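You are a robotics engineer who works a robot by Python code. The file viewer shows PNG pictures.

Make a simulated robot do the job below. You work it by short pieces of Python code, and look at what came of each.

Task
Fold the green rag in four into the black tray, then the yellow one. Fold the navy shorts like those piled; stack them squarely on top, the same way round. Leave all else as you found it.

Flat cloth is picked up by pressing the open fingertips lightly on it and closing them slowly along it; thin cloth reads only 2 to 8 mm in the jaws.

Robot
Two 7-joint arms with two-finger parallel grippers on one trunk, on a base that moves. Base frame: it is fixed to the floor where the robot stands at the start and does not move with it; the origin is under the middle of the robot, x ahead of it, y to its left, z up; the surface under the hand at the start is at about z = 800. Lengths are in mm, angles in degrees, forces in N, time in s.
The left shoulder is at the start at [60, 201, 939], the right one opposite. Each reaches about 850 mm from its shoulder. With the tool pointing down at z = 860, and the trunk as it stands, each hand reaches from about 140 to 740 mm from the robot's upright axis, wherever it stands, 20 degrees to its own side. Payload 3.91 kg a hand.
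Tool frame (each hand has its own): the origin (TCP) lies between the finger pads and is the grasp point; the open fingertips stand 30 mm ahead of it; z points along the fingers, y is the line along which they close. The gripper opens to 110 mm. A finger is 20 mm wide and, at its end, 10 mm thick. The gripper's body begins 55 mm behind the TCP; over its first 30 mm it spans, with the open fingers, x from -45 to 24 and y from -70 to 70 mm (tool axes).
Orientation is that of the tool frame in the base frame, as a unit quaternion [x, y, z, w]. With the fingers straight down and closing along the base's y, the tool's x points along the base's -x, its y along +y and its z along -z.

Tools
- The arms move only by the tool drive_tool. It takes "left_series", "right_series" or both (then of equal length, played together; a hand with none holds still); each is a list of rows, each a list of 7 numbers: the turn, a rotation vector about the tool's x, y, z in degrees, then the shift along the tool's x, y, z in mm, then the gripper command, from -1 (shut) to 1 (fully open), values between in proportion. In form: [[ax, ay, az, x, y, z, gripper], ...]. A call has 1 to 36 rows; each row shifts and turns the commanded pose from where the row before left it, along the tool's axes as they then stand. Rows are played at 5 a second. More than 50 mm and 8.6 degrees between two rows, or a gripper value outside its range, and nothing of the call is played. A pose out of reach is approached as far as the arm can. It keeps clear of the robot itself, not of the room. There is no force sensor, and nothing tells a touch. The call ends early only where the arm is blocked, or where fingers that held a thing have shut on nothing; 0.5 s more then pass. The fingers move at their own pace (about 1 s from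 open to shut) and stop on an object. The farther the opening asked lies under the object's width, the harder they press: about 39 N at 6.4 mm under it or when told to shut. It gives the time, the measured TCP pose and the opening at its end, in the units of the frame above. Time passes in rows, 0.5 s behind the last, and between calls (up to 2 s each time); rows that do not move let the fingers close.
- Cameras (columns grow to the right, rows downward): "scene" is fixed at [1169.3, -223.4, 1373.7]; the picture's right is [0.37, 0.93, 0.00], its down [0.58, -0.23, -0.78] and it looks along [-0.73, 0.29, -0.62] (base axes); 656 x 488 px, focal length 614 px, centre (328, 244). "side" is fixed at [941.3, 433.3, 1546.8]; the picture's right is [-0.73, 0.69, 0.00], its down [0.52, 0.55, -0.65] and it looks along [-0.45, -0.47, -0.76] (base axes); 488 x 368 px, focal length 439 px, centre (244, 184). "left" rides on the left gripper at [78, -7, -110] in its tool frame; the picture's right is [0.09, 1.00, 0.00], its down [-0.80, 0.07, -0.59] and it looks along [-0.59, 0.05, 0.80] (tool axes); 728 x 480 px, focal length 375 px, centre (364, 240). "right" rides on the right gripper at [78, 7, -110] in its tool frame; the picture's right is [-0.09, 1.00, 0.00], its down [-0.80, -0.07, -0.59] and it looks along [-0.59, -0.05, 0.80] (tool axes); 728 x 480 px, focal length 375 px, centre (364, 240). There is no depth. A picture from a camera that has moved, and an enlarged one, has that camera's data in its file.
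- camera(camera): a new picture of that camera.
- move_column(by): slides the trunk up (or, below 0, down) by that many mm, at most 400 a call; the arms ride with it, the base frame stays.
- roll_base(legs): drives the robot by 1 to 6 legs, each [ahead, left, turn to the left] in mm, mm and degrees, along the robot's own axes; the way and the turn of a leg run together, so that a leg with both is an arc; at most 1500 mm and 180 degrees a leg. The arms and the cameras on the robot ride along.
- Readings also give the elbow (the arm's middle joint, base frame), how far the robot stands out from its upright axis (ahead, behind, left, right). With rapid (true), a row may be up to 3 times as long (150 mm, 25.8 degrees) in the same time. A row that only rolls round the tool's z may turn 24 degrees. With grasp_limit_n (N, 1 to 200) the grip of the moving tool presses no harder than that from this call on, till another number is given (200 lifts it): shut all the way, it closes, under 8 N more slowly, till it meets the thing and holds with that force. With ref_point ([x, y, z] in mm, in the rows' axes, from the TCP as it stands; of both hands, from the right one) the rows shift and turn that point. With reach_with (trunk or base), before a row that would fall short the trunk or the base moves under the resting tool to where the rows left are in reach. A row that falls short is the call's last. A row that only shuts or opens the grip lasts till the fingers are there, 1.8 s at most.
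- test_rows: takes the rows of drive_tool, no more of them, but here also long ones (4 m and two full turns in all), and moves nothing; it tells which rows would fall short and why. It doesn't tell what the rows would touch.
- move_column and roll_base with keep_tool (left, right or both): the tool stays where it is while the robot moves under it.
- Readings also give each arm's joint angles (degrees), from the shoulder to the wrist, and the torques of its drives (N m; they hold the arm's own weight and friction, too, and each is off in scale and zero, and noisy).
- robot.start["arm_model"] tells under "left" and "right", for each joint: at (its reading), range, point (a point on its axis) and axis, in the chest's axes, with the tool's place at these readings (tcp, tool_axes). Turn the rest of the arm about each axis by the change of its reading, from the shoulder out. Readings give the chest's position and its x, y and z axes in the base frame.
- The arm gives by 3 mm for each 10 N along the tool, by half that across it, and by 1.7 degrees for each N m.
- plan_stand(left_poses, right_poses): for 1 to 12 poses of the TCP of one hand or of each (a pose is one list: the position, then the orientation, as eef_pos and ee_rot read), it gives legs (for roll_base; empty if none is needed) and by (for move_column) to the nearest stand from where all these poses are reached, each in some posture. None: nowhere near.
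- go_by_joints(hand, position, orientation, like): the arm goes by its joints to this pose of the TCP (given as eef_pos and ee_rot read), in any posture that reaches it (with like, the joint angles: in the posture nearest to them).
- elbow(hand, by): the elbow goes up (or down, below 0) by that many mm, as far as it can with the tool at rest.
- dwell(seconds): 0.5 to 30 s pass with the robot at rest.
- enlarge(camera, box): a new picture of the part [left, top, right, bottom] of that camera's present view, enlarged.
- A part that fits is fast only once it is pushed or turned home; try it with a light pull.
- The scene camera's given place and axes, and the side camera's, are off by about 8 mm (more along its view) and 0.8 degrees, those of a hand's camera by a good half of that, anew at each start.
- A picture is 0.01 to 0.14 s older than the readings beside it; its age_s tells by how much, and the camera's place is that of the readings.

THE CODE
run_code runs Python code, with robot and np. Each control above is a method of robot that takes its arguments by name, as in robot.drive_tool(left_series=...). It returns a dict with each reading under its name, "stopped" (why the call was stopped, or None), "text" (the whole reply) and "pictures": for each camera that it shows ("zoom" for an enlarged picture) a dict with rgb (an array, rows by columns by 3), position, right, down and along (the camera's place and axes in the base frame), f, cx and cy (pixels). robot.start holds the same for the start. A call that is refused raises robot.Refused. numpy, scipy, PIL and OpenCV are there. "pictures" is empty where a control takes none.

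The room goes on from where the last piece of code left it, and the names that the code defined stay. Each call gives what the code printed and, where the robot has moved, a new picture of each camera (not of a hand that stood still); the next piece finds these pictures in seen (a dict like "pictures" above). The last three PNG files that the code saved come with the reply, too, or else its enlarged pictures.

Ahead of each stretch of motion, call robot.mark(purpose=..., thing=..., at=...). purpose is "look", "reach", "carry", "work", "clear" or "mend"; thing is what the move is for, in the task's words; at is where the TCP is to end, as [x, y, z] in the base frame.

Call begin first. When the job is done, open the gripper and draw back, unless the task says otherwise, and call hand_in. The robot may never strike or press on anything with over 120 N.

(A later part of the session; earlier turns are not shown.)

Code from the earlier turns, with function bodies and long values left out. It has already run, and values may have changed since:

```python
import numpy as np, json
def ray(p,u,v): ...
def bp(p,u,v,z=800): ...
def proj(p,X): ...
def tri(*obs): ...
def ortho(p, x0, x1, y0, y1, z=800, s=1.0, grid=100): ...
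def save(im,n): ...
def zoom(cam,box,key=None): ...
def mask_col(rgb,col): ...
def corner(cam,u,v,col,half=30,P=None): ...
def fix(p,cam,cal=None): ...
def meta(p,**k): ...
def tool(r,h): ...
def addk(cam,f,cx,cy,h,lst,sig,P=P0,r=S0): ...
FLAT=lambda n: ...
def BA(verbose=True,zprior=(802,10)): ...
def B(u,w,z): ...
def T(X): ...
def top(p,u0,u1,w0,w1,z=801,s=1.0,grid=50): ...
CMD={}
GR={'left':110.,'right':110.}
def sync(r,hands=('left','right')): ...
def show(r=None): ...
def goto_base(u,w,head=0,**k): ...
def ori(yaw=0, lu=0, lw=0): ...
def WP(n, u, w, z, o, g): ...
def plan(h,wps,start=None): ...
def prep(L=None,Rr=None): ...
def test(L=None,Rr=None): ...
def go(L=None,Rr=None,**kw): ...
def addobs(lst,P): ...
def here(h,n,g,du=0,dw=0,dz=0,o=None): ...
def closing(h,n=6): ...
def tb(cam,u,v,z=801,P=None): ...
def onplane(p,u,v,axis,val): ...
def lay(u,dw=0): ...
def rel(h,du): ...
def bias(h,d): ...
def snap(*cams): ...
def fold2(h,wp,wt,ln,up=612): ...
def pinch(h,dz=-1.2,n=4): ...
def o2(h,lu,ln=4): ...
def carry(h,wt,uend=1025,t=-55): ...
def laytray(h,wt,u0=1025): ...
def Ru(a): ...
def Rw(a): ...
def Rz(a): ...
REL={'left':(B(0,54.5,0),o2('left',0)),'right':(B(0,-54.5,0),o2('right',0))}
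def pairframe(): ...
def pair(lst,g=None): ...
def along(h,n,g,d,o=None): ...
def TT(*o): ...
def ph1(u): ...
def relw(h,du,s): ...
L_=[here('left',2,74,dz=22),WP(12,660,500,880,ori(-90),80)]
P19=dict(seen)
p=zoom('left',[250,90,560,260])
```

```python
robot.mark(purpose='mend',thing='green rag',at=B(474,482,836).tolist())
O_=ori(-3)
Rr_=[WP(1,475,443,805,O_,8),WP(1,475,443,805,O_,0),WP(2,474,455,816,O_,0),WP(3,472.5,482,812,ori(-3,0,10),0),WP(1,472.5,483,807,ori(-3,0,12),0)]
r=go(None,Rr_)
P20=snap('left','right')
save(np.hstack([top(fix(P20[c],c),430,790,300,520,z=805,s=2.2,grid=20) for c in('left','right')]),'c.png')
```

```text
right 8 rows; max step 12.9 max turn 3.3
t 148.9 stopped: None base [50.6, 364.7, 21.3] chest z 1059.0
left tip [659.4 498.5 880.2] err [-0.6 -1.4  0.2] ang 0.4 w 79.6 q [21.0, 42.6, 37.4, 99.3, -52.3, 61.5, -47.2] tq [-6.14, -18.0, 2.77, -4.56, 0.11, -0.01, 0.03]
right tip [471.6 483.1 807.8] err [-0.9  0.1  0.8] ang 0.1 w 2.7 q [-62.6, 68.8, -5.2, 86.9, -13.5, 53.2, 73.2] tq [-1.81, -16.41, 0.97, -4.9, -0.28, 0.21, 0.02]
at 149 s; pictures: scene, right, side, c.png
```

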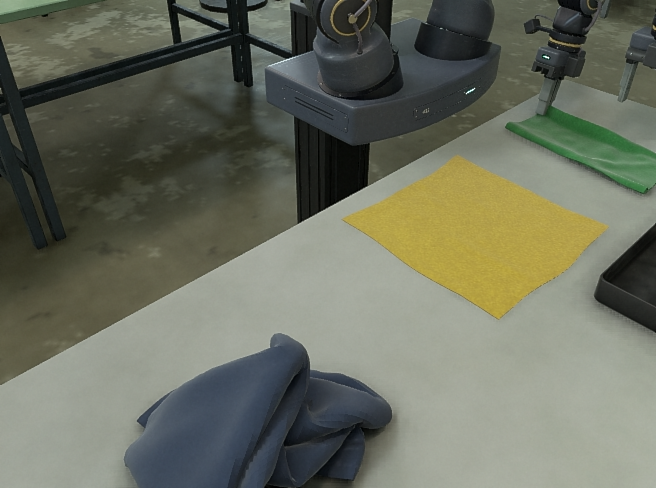

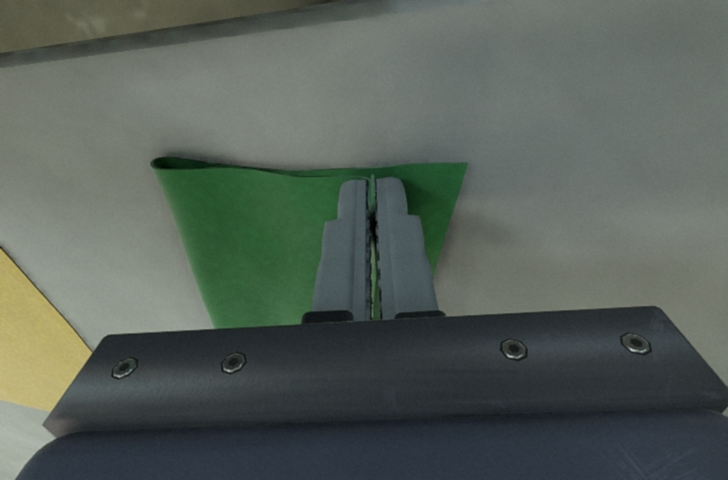

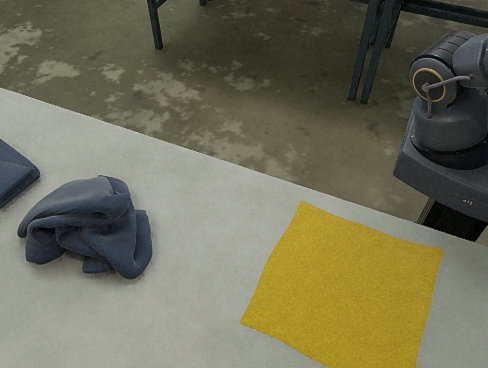

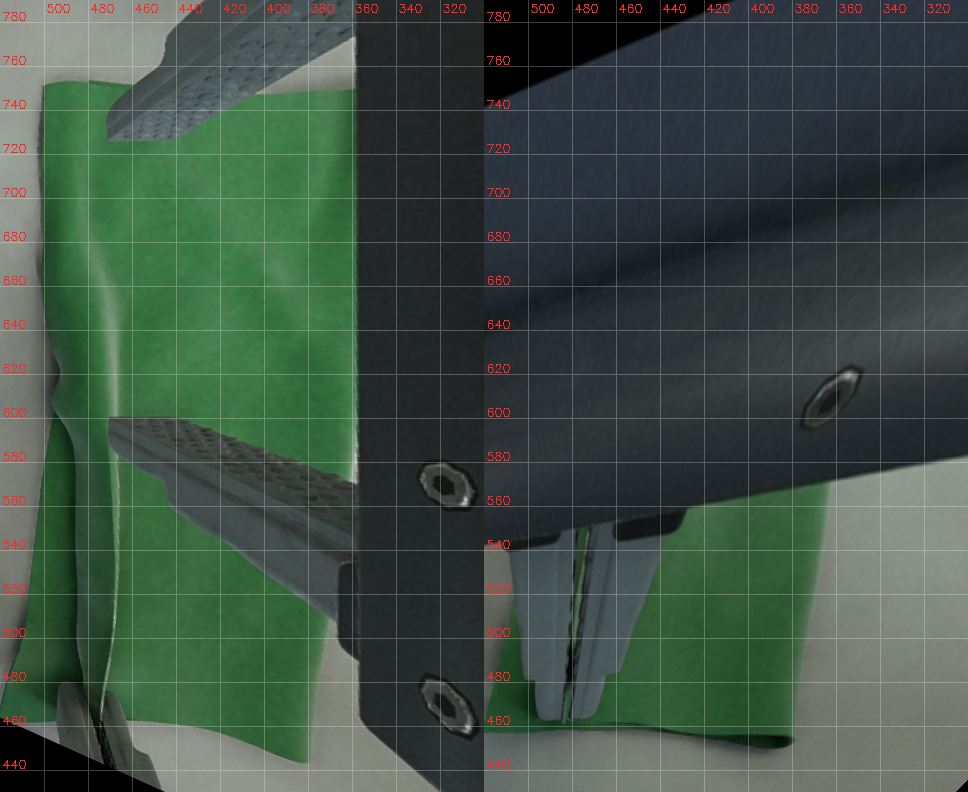

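```python
yw=-9
Rr_=[WP(6,472,474,810,ori(yw,0,-34),0),WP(2,472,472,816,ori(yw,0,-34),18),WP(4,470,457,812,ori(yw,0,-10),18),WP(3,469.5,455,800.3,ori(yw,0,-3),18)]
r=go(None,Rr_)
p=zoom('right',[280,120,480,260]);save(p['rgb'],'a.png')
p=zoom('left',[0,60,300,260]);save(p['rgb'],'b.png')
```

```text
right 15 rows; max step 5.8 max turn 7.7
t 152.3 stopped: None base [50.6, 364.7, 21.3] chest z 1059.5
left tip [659.2 499.  880.3] err [-0.7 -0.9  0.3] ang 0.4 w 79.6 q [21.1, 42.6, 37.4, 99.3, -52.3, 61.5, -47.3] tq [-6.25, -17.79, 2.65, -4.65, 0.06, 0.01, -0.03]
right tip [469.1 454.5 803.6] err [-0.4 -0.6  3.3] ang 0.2 w 17.7 q [-56.9, 59.8, -5.4, 105.3, -10.9, 29.1, 72.6] tq [-1.19, -11.08, 0.77, -3.49, -0.15, 0.22, 0.04]
at 152 s; pictures: scene, right, side, a.png, b.png
```

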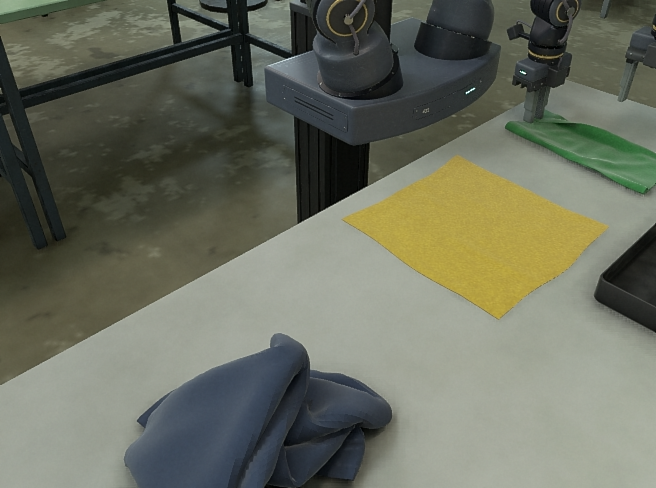

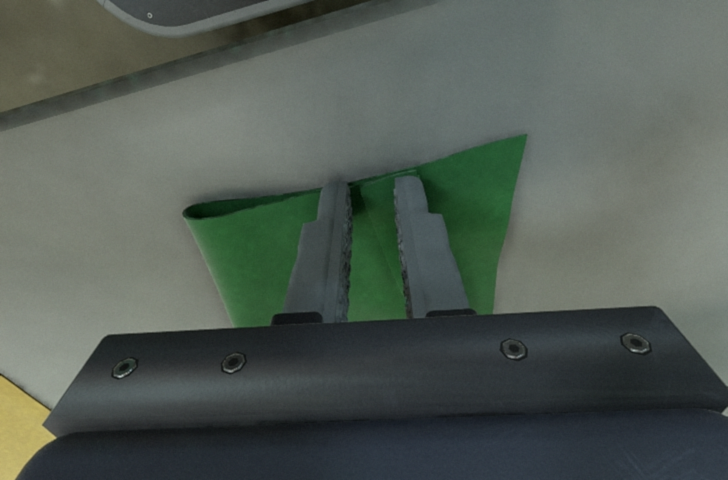

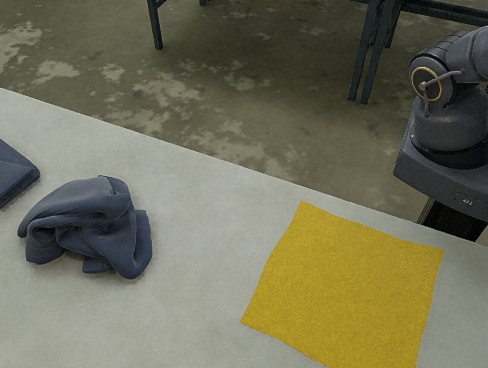

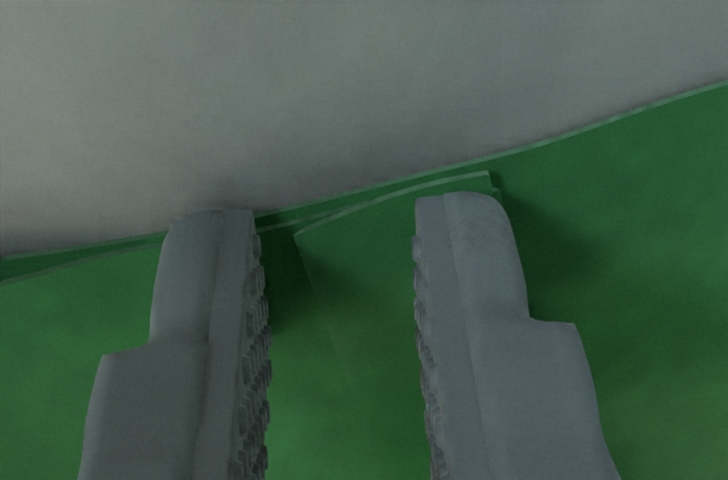

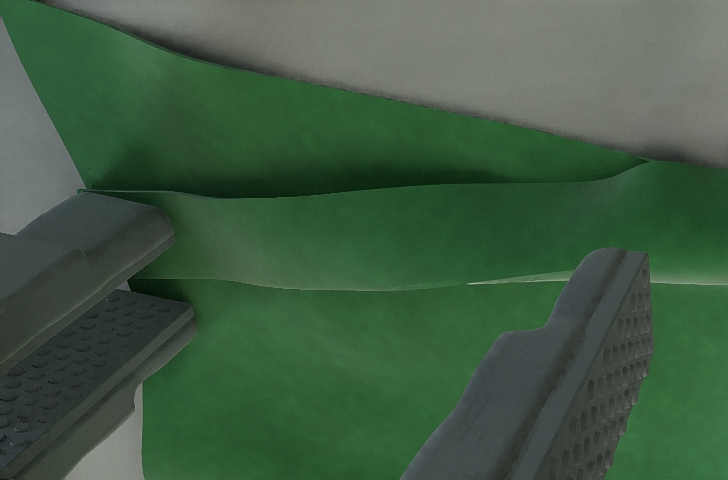

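```python
sy=np.array([np.sin(np.radians(9)),np.cos(np.radians(9))])
c0=np.array([469.5,455])
def at(s,z): return (*(c0+sy*s),z)
Rr_=[WP(1,*at(0,800.3),ori(yw,0,-3),23),WP(8,*at(19,799.8),ori(yw,0,-0.6),61),WP(1,*at(21.5,799.8),ori(yw,0,-0.6),61)]
r=go(None,Rr_)
P20=snap('left','right')
save(np.hstack([top(fix(P20[c],c),430,790,320,560,z=805,s=2.2,grid=20) for c in('left','right')]),'c.png')
```

```text
right 10 rows; max step 3.3 max turn 0.3
t 154.9 stopped: None base [50.6, 364.7, 21.3] chest z 1059.3
left tip [659.4 499.  880.3] err [-0.5 -1.   0.3] ang 0.4 w 79.6 q [21.1, 42.6, 37.4, 99.3, -52.3, 61.5, -47.3] tq [-6.06, -18.08, 2.72, -4.48, 0.08, 0.03, 0.01]
right tip [472.6 474.6 802.6] err [-0.3 -1.4  2.8] ang 0.4 w 61.0 q [-59.2, 63.0, -5.7, 98.7, -10.3, 35.2, 73.9] tq [-2.34, -11.66, 1.31, -4.42, -0.03, -0.45, 0.08]
at 155 s; pictures: scene, right, side, c.png
```

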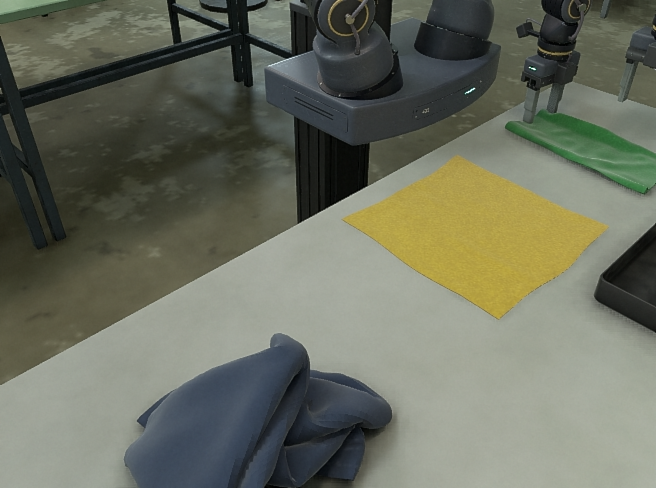

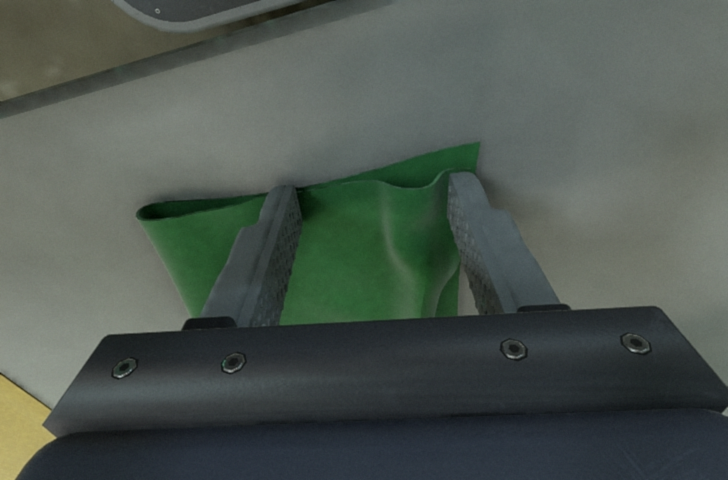

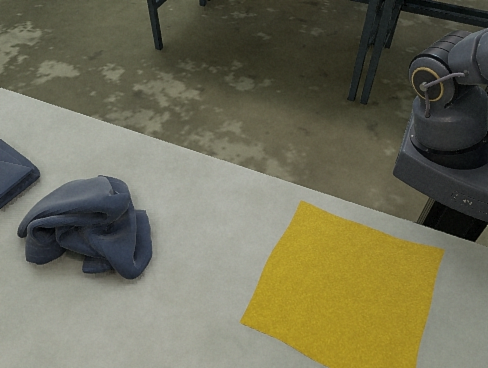

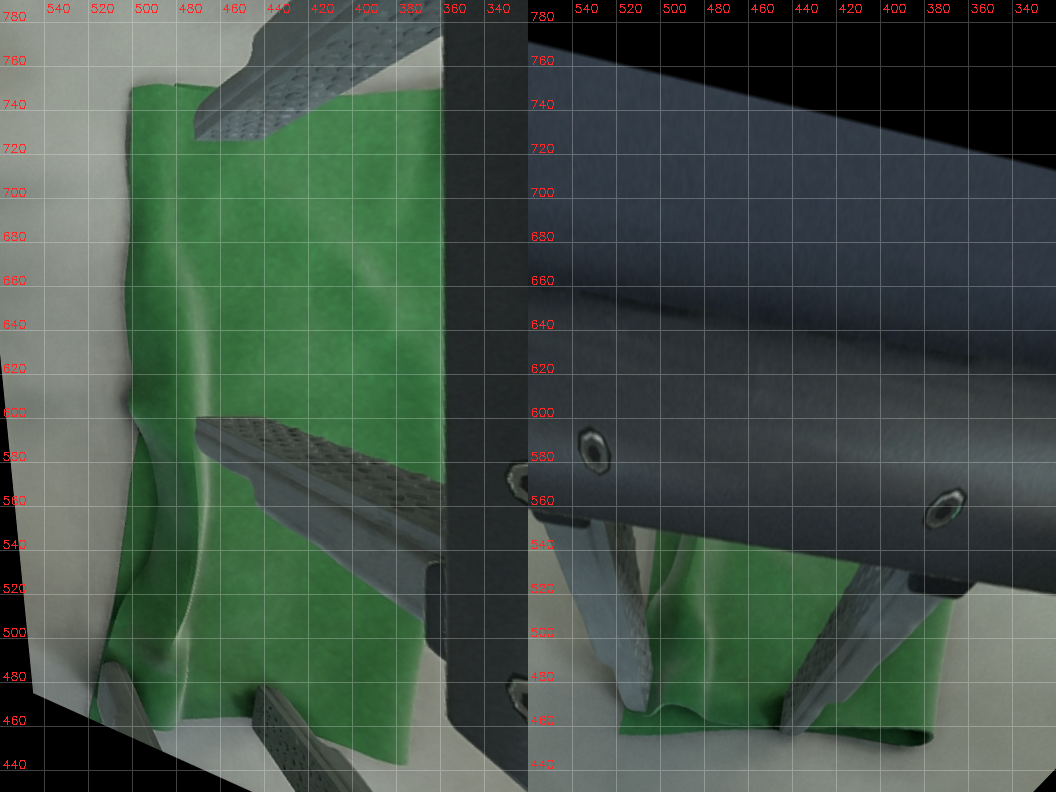

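```python
r=go(None,[WP(2,*at(25,799.8),ori(yw,0,-0.5),68),WP(2,*at(25,825),ori(yw,0,0),68)])
robot.mark(purpose='reach',thing='green rag',at=B(607,478,833).tolist())
OL2=ori(-95,0,2.5);OR2=ori(85,0,-5.5)
L_=[WP(6,650,500,880,ori(-92),78),WP(7,608,480,850,OL2,78)]
Rr_=[WP(6,510,385,870,ori(35,0,-3),78),WP(7,600,376,850,OR2,78)]
test(L_,Rr_)
r=go(L_,Rr_)
```

```text
right 4 rows; max step 17.3 max turn 0.3
t 156.2 stopped: None base [50.6, 364.7, 21.3] chest z 1059.2
left tip [659.4 499.1 880.5] err [-0.6 -0.8  0.5] ang 0.4 w 79.6 q [21.1, 42.5, 37.4, 99.3, -52.3, 61.5, -47.3] tq [-6.04, -17.87, 2.76, -4.59, 0.08, 0.03, -0.02]
right tip [472.7 479.1 825.4] err [-0.6 -0.7  0.4] ang 0.3 w 68.0 q [-59.7, 60.4, -5.4, 97.9, -9.8, 38.9, 73.8] tq [-1.79, -13.99, 1.28, -5.52, -0.19, 0.11, 0.01]
left 13 rows; max step 11.2 max turn 0.6
right 13 rows; max step 25.7 max turn 7.3
every row is in reach
left 13 rows; max step 11.2 max turn 0.6
right 13 rows; max step 25.7 max turn 7.3
t 159.3 stopped: None base [50.6, 364.7, 21.3] chest z 1059.3
left tip [607.  478.5 850.3] err [-1.  -1.5  0.3] ang 0.1 w 79.6 q [22.2, 41.4, 36.8, 111.4, -55.6, 52.3, -44.4] tq [-6.02, -16.18, 2.31, -3.77, 0.05, -0.09, 0.03]
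right tip [599.7 375.4 850.1] err [-0.3 -0.7  0.1] ang 0.2 w 79.0 q [-21.1, 52.7, 16.1, 97.6, -36.5, 45.1, -24.3] tq [-4.53, -14.23, 3.31, -4.79, -0.26, -0.13, 0.09]
at 159 s; pictures: scene, right, left, side
```

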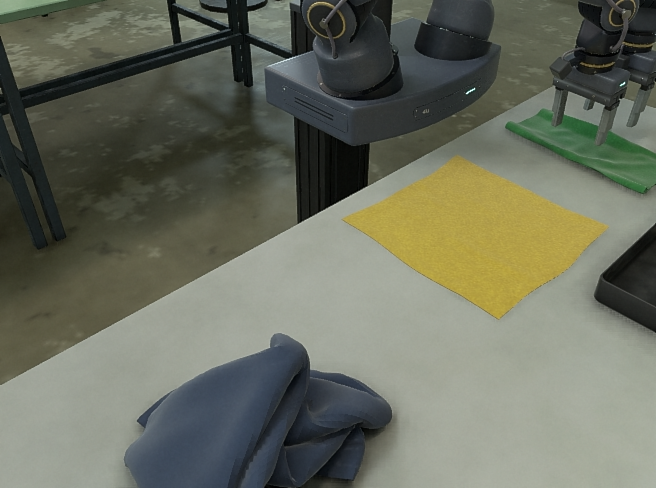

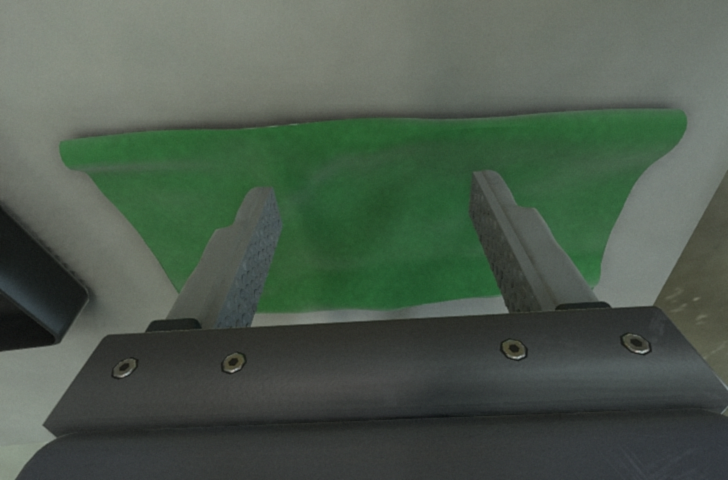

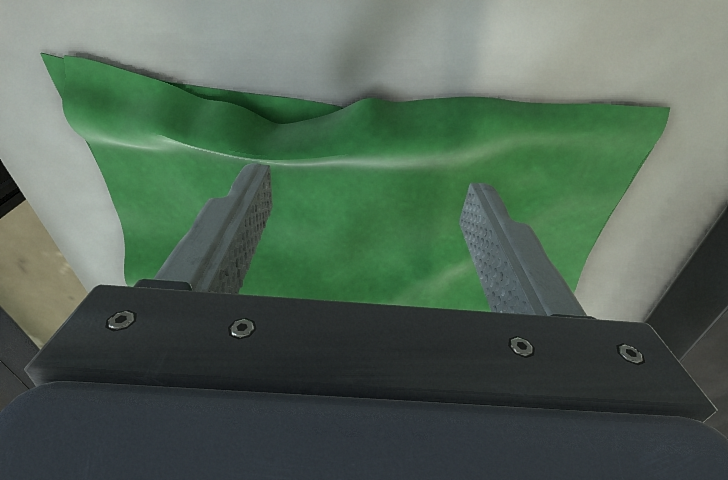

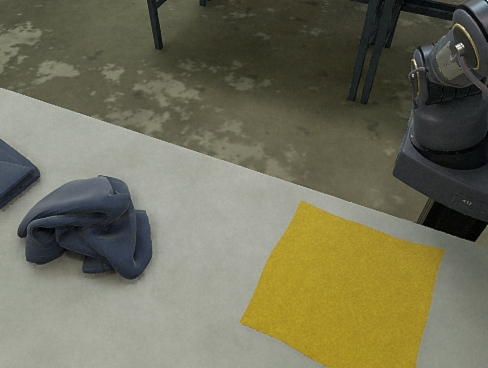

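```python
P21=dict(seen)
print('near bottom',tb('left',40,53),'near top',tb('left',64,56,803),'far top',tb('left',670,108,803))
print('crease far',tb('right',60,148,808),'crease near',tb('right',687,117,808))
save(np.hstack([top(fix(P21[c],c),430,790,320,560,z=805,s=2.2,grid=20) for c in('left','right')]),'c.png')
```

```text
near bottom [457.  520.8 801. ] near top [468.8 520.1 803. ] far top [750.5 499.  803. ]
crease far [750.7 347.5 808. ] crease near [449.7 384.2 808. ]
at 159 s; pictures: c.png
```

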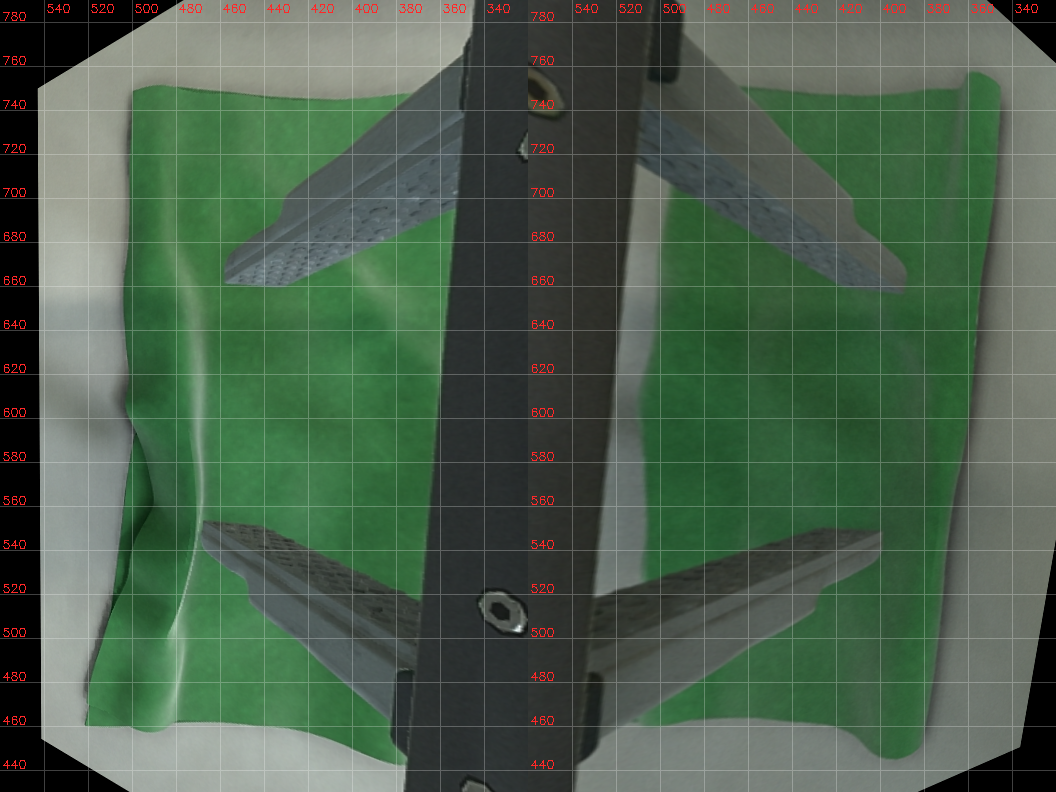

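```python
bias('left',(-0.7,-1.1,0.3));bias('right',(-0.5,-0.6,0.3))
def pin2(u,w,o,zp): return [WP(4,u,w,812,o,78),WP(3,u,w,zp,o,78),WP(5,u,w,zp,o,12),WP(1,u,w,zp,o,0)]
r=go(pin2(611,478,OL2,800.5),pin2(603,377.5,OR2,800.8))
p=zoom('left',[280,100,480,240]);save(p['rgb'],'a.png')
p=zoom('right',[280,100,480,240]);save(p['rgb'],'b.png')
```

```text
left 13 rows; max step 12.3 max turn 0.0
right 13 rows; max step 12.4 max turn 0.0
t 174.4 stopped: None base [50.6, 364.7, 21.3] chest z 1059.0
left tip [612.5 477.  803.5] err [ 1.5 -1.   3. ] ang 0.2 w 4.2 q [21.4, 48.0, 32.5, 110.5, -62.6, 47.6, -40.6] tq [-4.54, -14.45, 1.04, -2.1, 0.11, 0.3, 0.0]
right tip [603.1 378.  803.3] err [-0.   0.6  2.5] ang 0.4 w 6.3 q [-21.7, 58.7, 12.7, 96.6, -39.4, 39.6, -22.5] tq [-3.67, -12.84, 2.65, -3.3, -0.14, 0.28, 0.04]
at 174 s; pictures: scene, right, left, side, a.png, b.png
```

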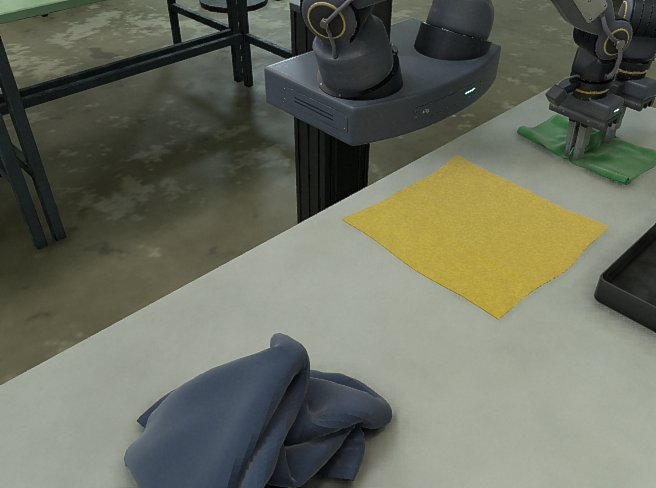

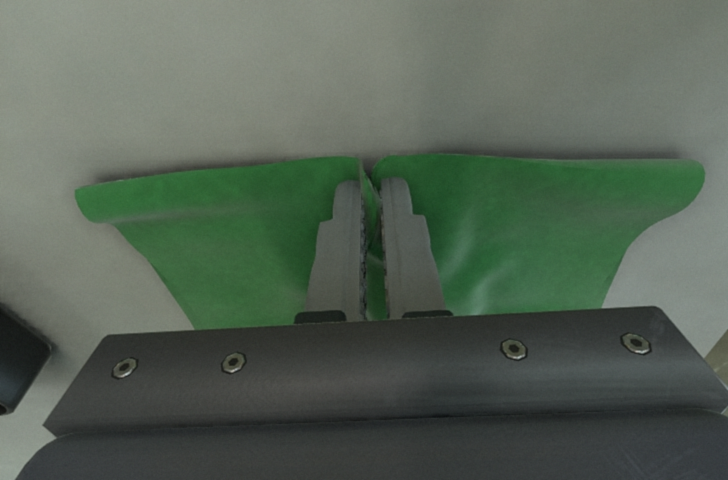

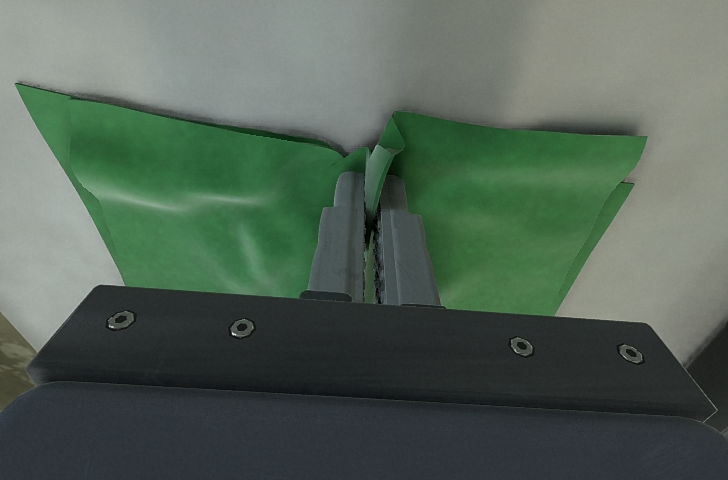

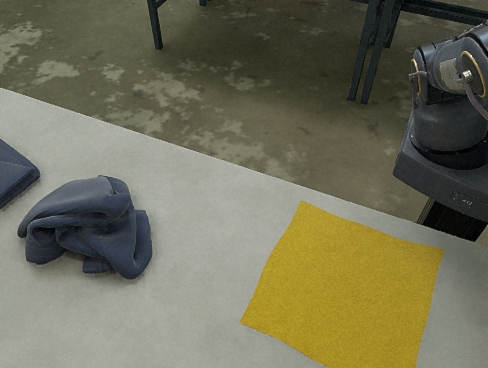

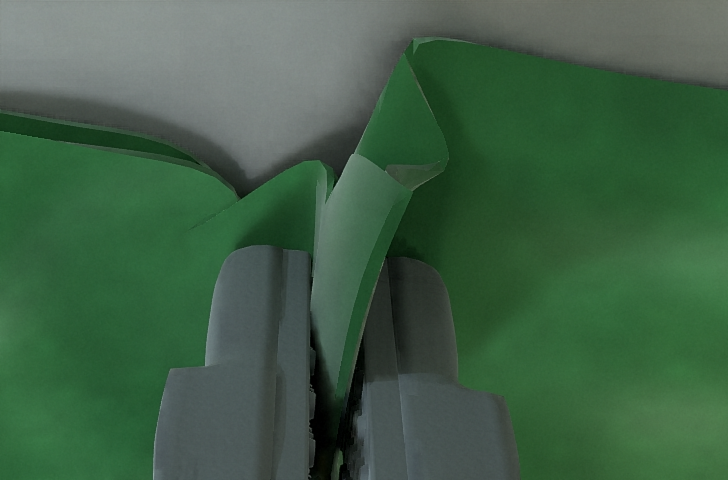

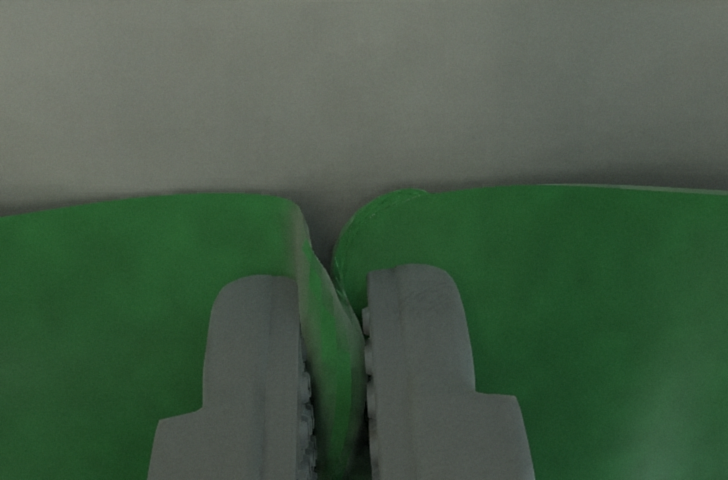

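```python
print(tb('left',15,83),tb('left',70,97,803),tb('left',647,137,805),tb('left',634,183),tb('right',76,192,808),tb('right',705,172,808))
def setrel(yaw):
    Q=Rz(yaw);t={h:CMD[h][0]+30*CMD[h][1][:,2] for h in CMD};c=(t['left']+t['right'])/2
    for h in CMD: REL[h]=(Q.T@(t[h]-c),Q.T@CMD[h][1])
    return T(c)
c=setrel(-4.6);print(c)
robot.mark(purpose='carry',thing='green rag',at=B(905,350,845).tolist())
path=[(3,(c[0],c[1],845),Rz(-4.6)),(7,(690,400,985),Rw(-12)@Rz(-2))]
r=go(*pair(path))
p=zoom('left',[230,20,500,260]);save(p['rgb'],'a.png')
p=zoom('scene',[560,40,656,190]);save(p['rgb'],'c.png')
```

```text
[486.8 520.2 801. ] [505.4 516.  803. ] [714.2 502.8 805. ] [721.4 481.1 801. ] [717.4 350.5 808. ] [477.1 383.5 808. ]
[607.   427.75 800.65]
left 10 rows; max step 30.0 max turn 1.8
right 10 rows; max step 30.4 max turn 1.8
t 177.0 stopped: None base [50.6, 364.7, 21.3] chest z 1059.4
left tip [691.9 449.8 985.8] err [ 0.3 -0.5  0.6] ang 0.4 w 4.2 q [15.7, 33.9, 43.7, 96.3, -50.2, 63.1, -46.5] tq [-4.6, -17.89, 2.27, -5.72, -0.37, -0.1, 0.02]
right tip [687.9 349.2 985.4] err [-0.3 -0.4  0.6] ang 0.4 w 4.4 q [-19.3, 41.6, 19.5, 85.9, -37.2, 58.2, -35.0] tq [-3.09, -13.55, 2.9, -6.76, -0.47, 0.17, -0.04]
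at 178 s; pictures: scene, right, left, side, a.png, c.png
```

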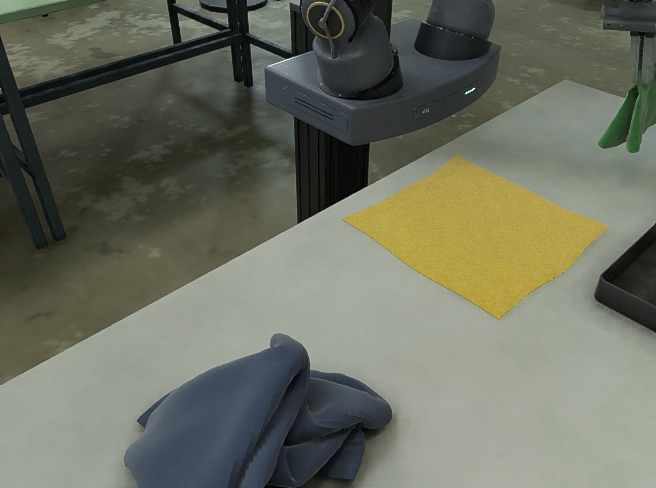

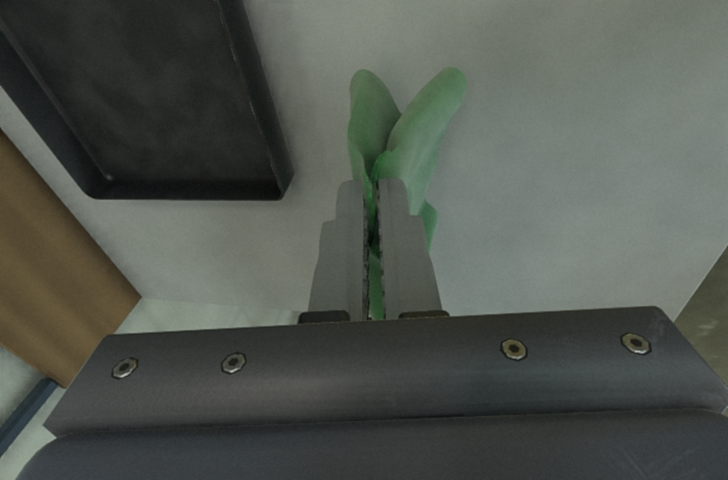

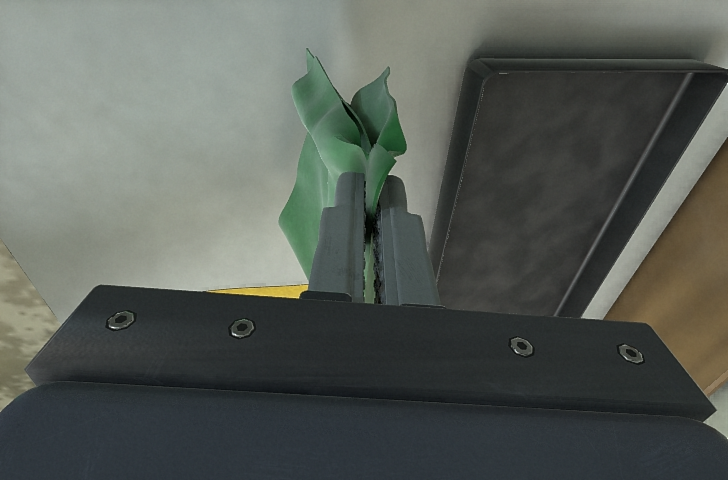

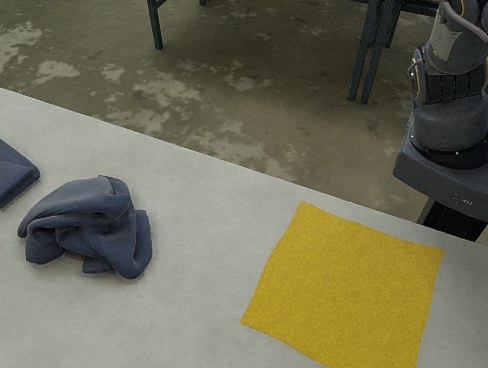

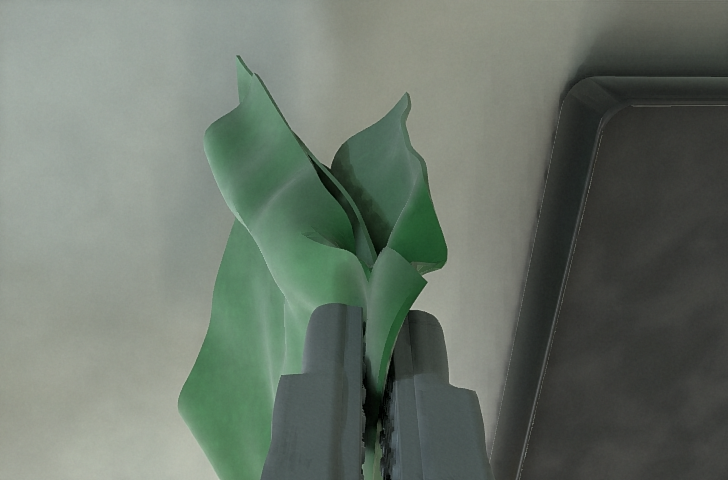

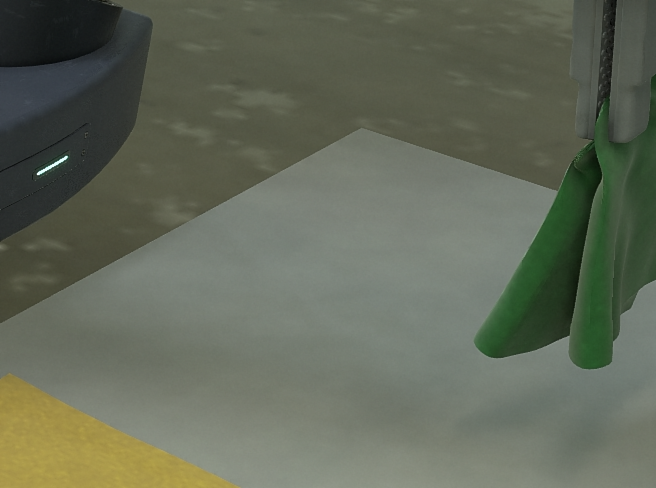

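```python
pa=[(5,(860,360,992),Rw(-35)),(6,(1036,345,955),Rw(-60))]
pb=[(2,(1015,345,925),Rw(-56)),(4,(960,345,875),Rw(-44)),(5,(898,345,817),Rw(-30))]
rt=test(*pair(pa+pb))
if 'every row is in reach' in rt['text']: r=go(*pair(pa))
```

```text
left 22 rows; max step 37.7 max turn 4.6
right 22 rows; max step 37.6 max turn 4.6
every row is in reach
left 11 rows; max step 34.7 max turn 4.6
right 11 rows; max step 35.4 max turn 4.6
t 182.8 stopped: None base [50.6, 364.7, 21.3] chest z 1058.5
left tip [1036.3  394.6  955.6] err [ 0.2 -0.7  0.8] ang 0.4 w 4.2 q [-2.7, 72.0, 22.2, 45.3, -96.3, 25.6, -25.9] tq [-6.88, -28.32, 1.48, -6.82, -0.35, -0.11, -0.06]
right tip [1036.2  293.8  955.9] err [ 0.3 -0.8  0.8] ang 0.1 w 4.0 q [-14.6, 74.4, -0.5, 39.6, -64.6, 18.3, -35.6] tq [-5.41, -20.69, 1.06, -8.16, -0.56, -0.3, -0.03]
at 183 s; pictures: scene, right, left, side
```

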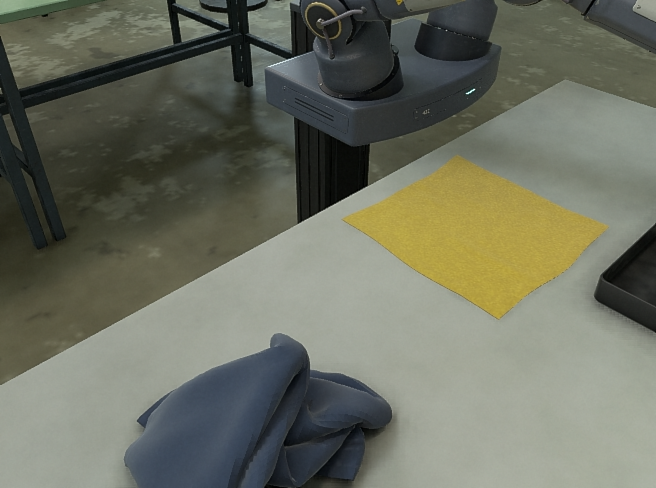

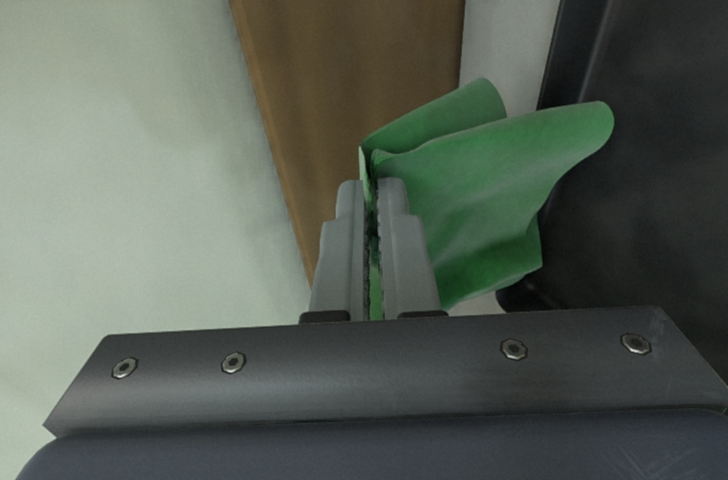

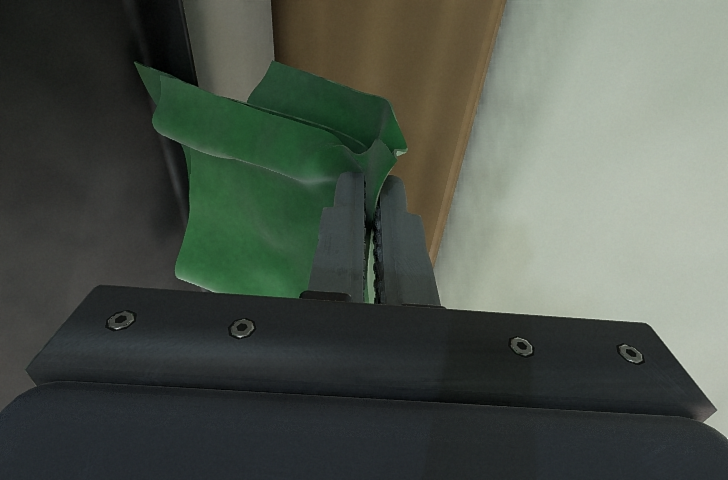

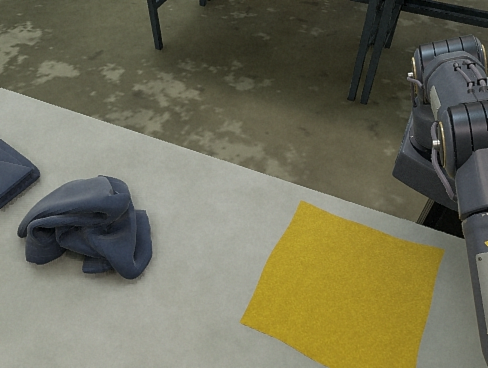

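```python
pb=[(2,(1008,345,928),Rw(-56)),(4,(952,345,878),Rw(-44)),(5,(895,345,817),Rw(-30))]
r=go(*pair(pb))
```

```text
left 11 rows; max step 18.6 max turn 3.0
right 11 rows; max step 18.6 max turn 3.0
t 186.5 stopped: None base [50.6, 364.7, 21.3] chest z 1058.6
left tip [894.6 395.  818.2] err [-0.5 -0.3  1.3] ang 0.2 w 4.2 q [4.5, 69.7, 28.5, 65.8, -79.9, 40.9, -35.2] tq [-6.76, -24.45, 2.22, -4.99, -0.27, 0.14, -0.03]
right tip [895.4 294.3 818.2] err [ 0.3 -0.4  1. ] ang 0.5 w 4.0 q [-8.8, 70.0, 10.4, 61.4, -56.0, 32.0, -42.5] tq [-4.64, -18.75, 2.41, -5.75, -0.4, 0.08, 0.0]
at 186 s; pictures: scene, right, left, side
```

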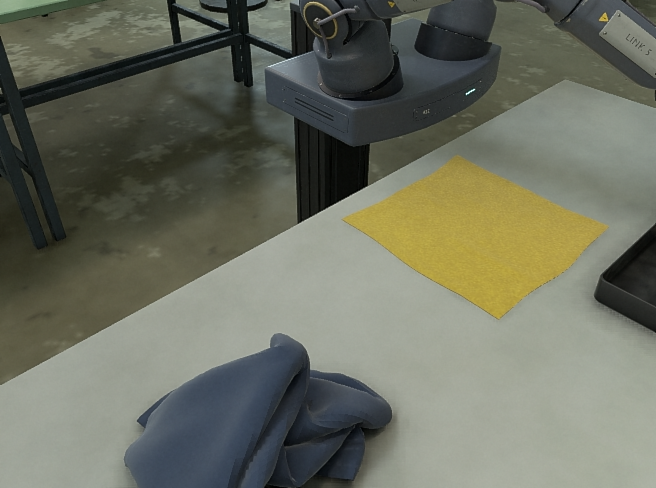

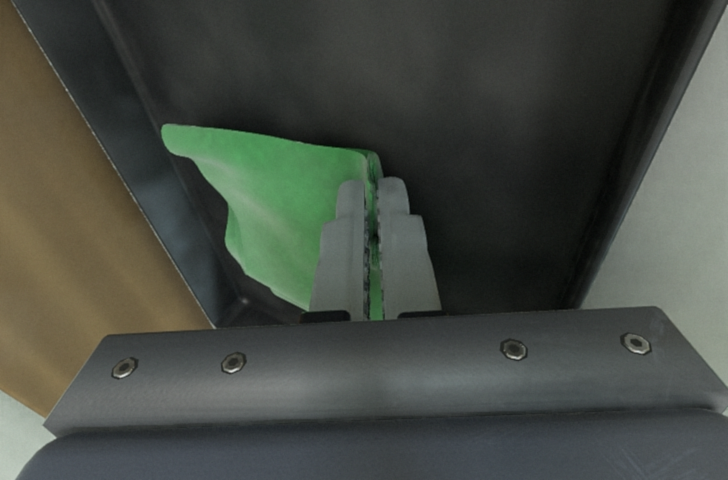

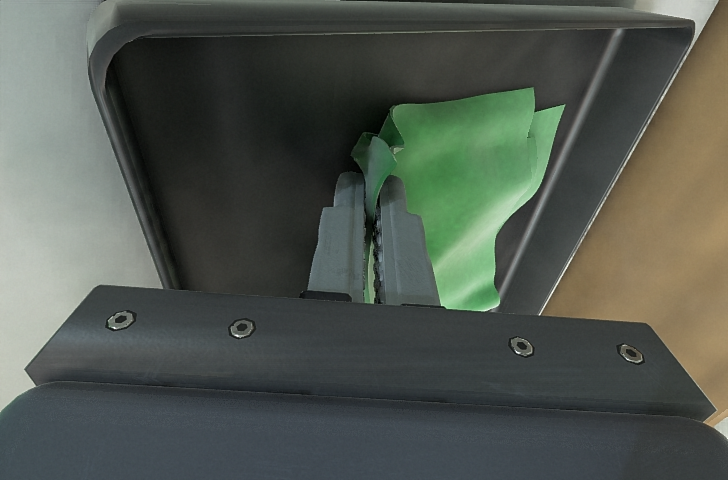

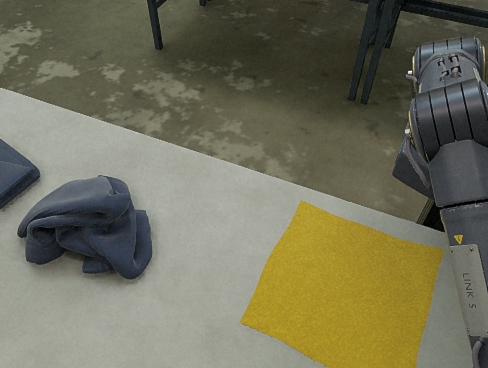

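```python
robot.mark(purpose='clear',thing='green rag',at=B(850,345,960).tolist())
def pair_g(lst,gs):
    a,b=pair(lst);ts=np.r_[0,np.cumsum([x[0] for x in lst])];G=np.interp(np.arange(1,ts[-1]+1),ts,[GR['left']]+list(gs))
    return [[(n,p,o,g) for (n,p,o,_),g in zip(x,G)] for x in(a,b)]
pc=[(2,(894,345,820),Rw(-29)),(2,(886,345,820),Rw(-24)),(4,(862,345,817),Rw(-14)),(2,(860,345,845),Rw(-14)),(4,(870,345,925),Rw(-20))]
r=go(*pair_g(pc,[26,26,26,26,70]))
```

```text
left 14 rows; max step 23.0 max turn 2.5
right 14 rows; max step 23.0 max turn 2.5
t 189.8 stopped: None base [50.6, 364.7, 21.3] chest z 1058.1
left tip [870.3 395.3 926.2] err [ 0.4 -0.1  1.4] ang 0.4 w 69.7 q [2.9, 62.2, 38.1, 59.1, -63.9, 63.0, -50.9] tq [-8.31, -23.89, 2.66, -5.41, -0.06, -0.28, -0.03]
right tip [870.5 293.7 926.1] err [ 0.5 -0.9  0.9] ang 0.2 w 69.9 q [-9.2, 62.1, 19.9, 54.6, -44.5, 56.7, -54.9] tq [-6.39, -17.81, 4.08, -6.36, -0.26, -0.24, 0.0]
at 190 s; pictures: scene, right, left, side
```

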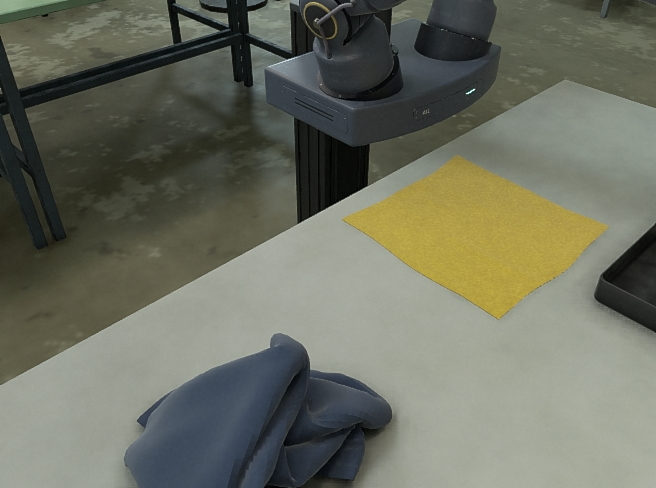

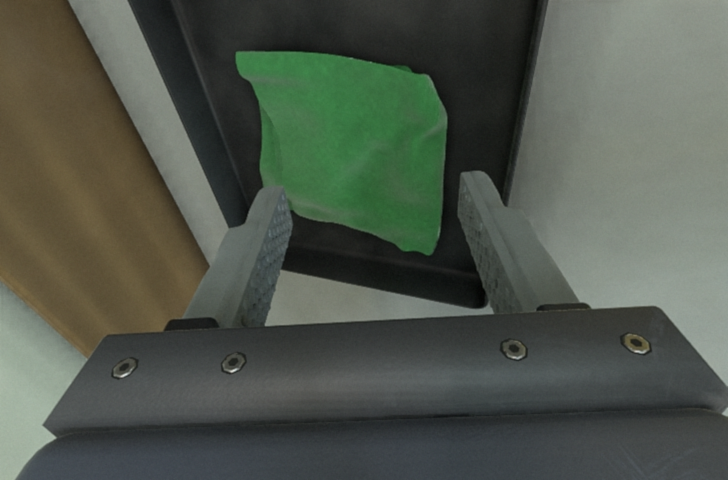

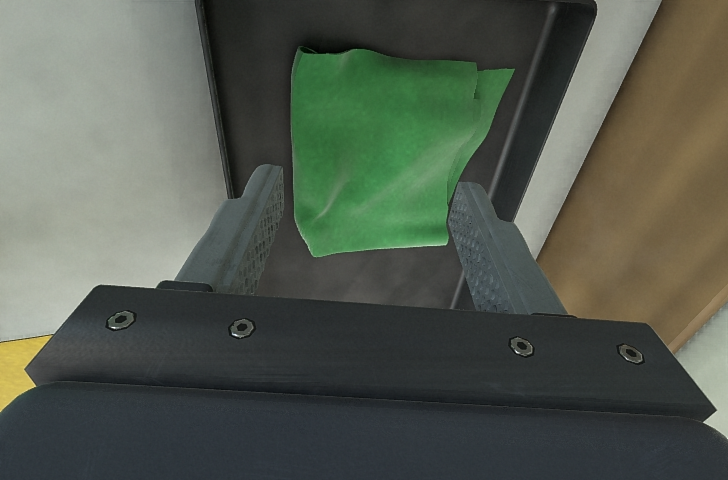

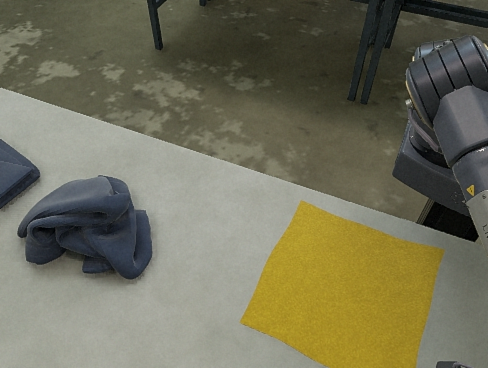

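```python
P22=dict(seen)
fl=fix(P22['left'],'left');fr=fix(P22['right'],'right')
TT((fl,446,245),(fr,237,52));TT((fl,314,256),(fr,425,73));TT((fl,298,47),(fr,434,254))
save(np.hstack([top(fix(P22[c],c),800,1070,230,480,z=812,s=2.4,grid=20) for c in('left','right')]),'c.png')
p=zoom('left',[260,30,540,270]);save(p['rgb'],'a.png')
```

```text
[993.4 265.2 827.9] [[0.0, 0.0], [0.0, -0.0]]
[870.3 276.3 826.6] [[1.0, -0.0], [1.5, -0.1]]
[862.9 427.3 816.6] [[0.9, 0.0], [0.6, 0.0]]
at 190 s; pictures: c.png, a.png
```

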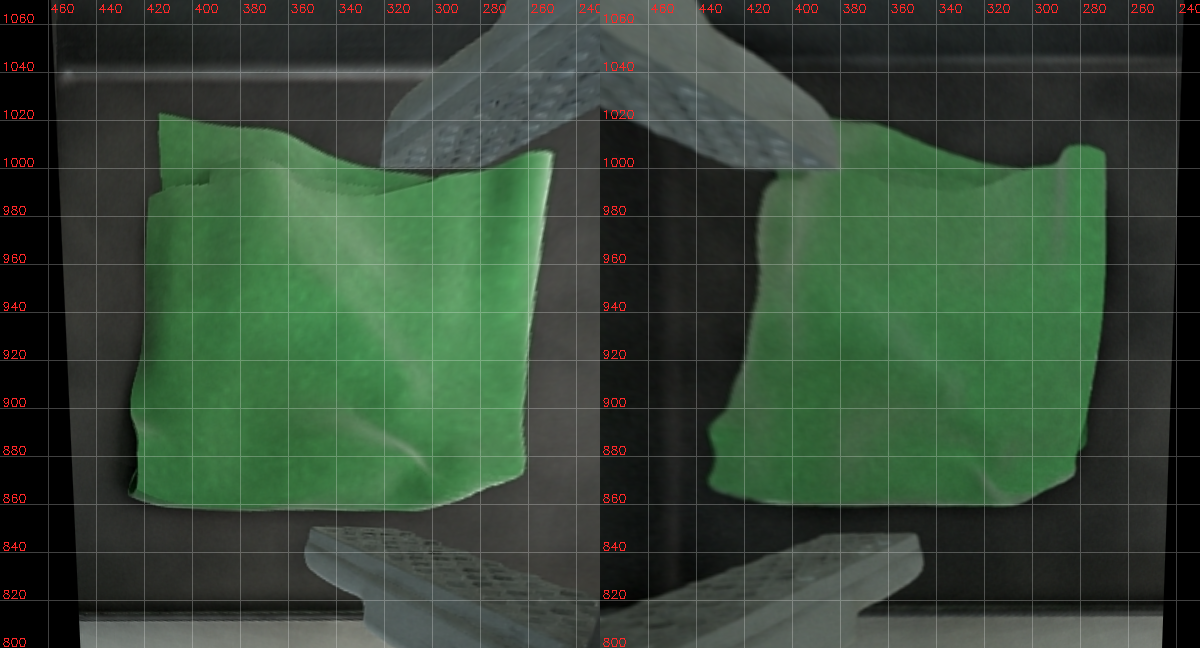

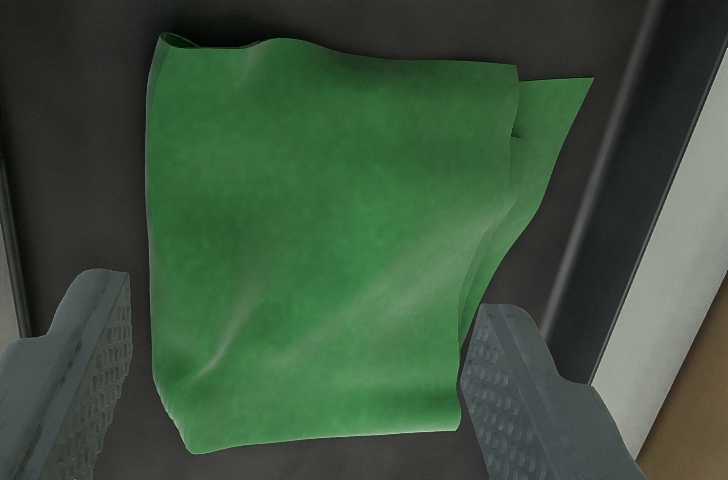

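```python
robot.mark(purpose='reach',thing='yellow rag',at=B(744,69,830).tolist())
r=goto_base(182,140)
O=ori()
L_=[WP(7,620,215,925,ori(-45,-8,0),60),WP(8,472,73.5,835,O,50)]
Rr_=[WP(7,800,70,900,ori(48,-8,-2),60),WP(8,744,69.5,835,O,50)]
test(L_,Rr_)
r=go(L_,Rr_)
```

```text
base uw [180.8 138.6   0. ] 0.0
left 15 rows; max step 42.2 max turn 6.7
right 15 rows; max step 13.8 max turn 6.3
every row is in reach
left 15 rows; max step 42.2 max turn 6.7
right 15 rows; max step 13.8 max turn 6.3
t 195.2 stopped: None base [116.6, 195.8, 21.7] chest z 1058.0
left tip [471.5  73.7 834.5] err [-0.5  0.3 -0.5] ang 0.2 w 49.6 q [-28.5, 52.4, 23.5, 114.9, -50.7, 43.5, 91.9] tq [-4.77, -16.14, 1.73, -3.66, -0.01, -0.12, -0.05]
right tip [743.9  69.6 834.2] err [-0.1  0.2 -0.8] ang 0.3 w 49.8 q [-14.3, 58.4, 0.4, 74.2, -24.6, 55.1, 30.2] tq [-5.12, -16.8, 2.63, -6.19, -0.27, 0.1, -0.01]
at 195 s; pictures: scene, right, left, side
```

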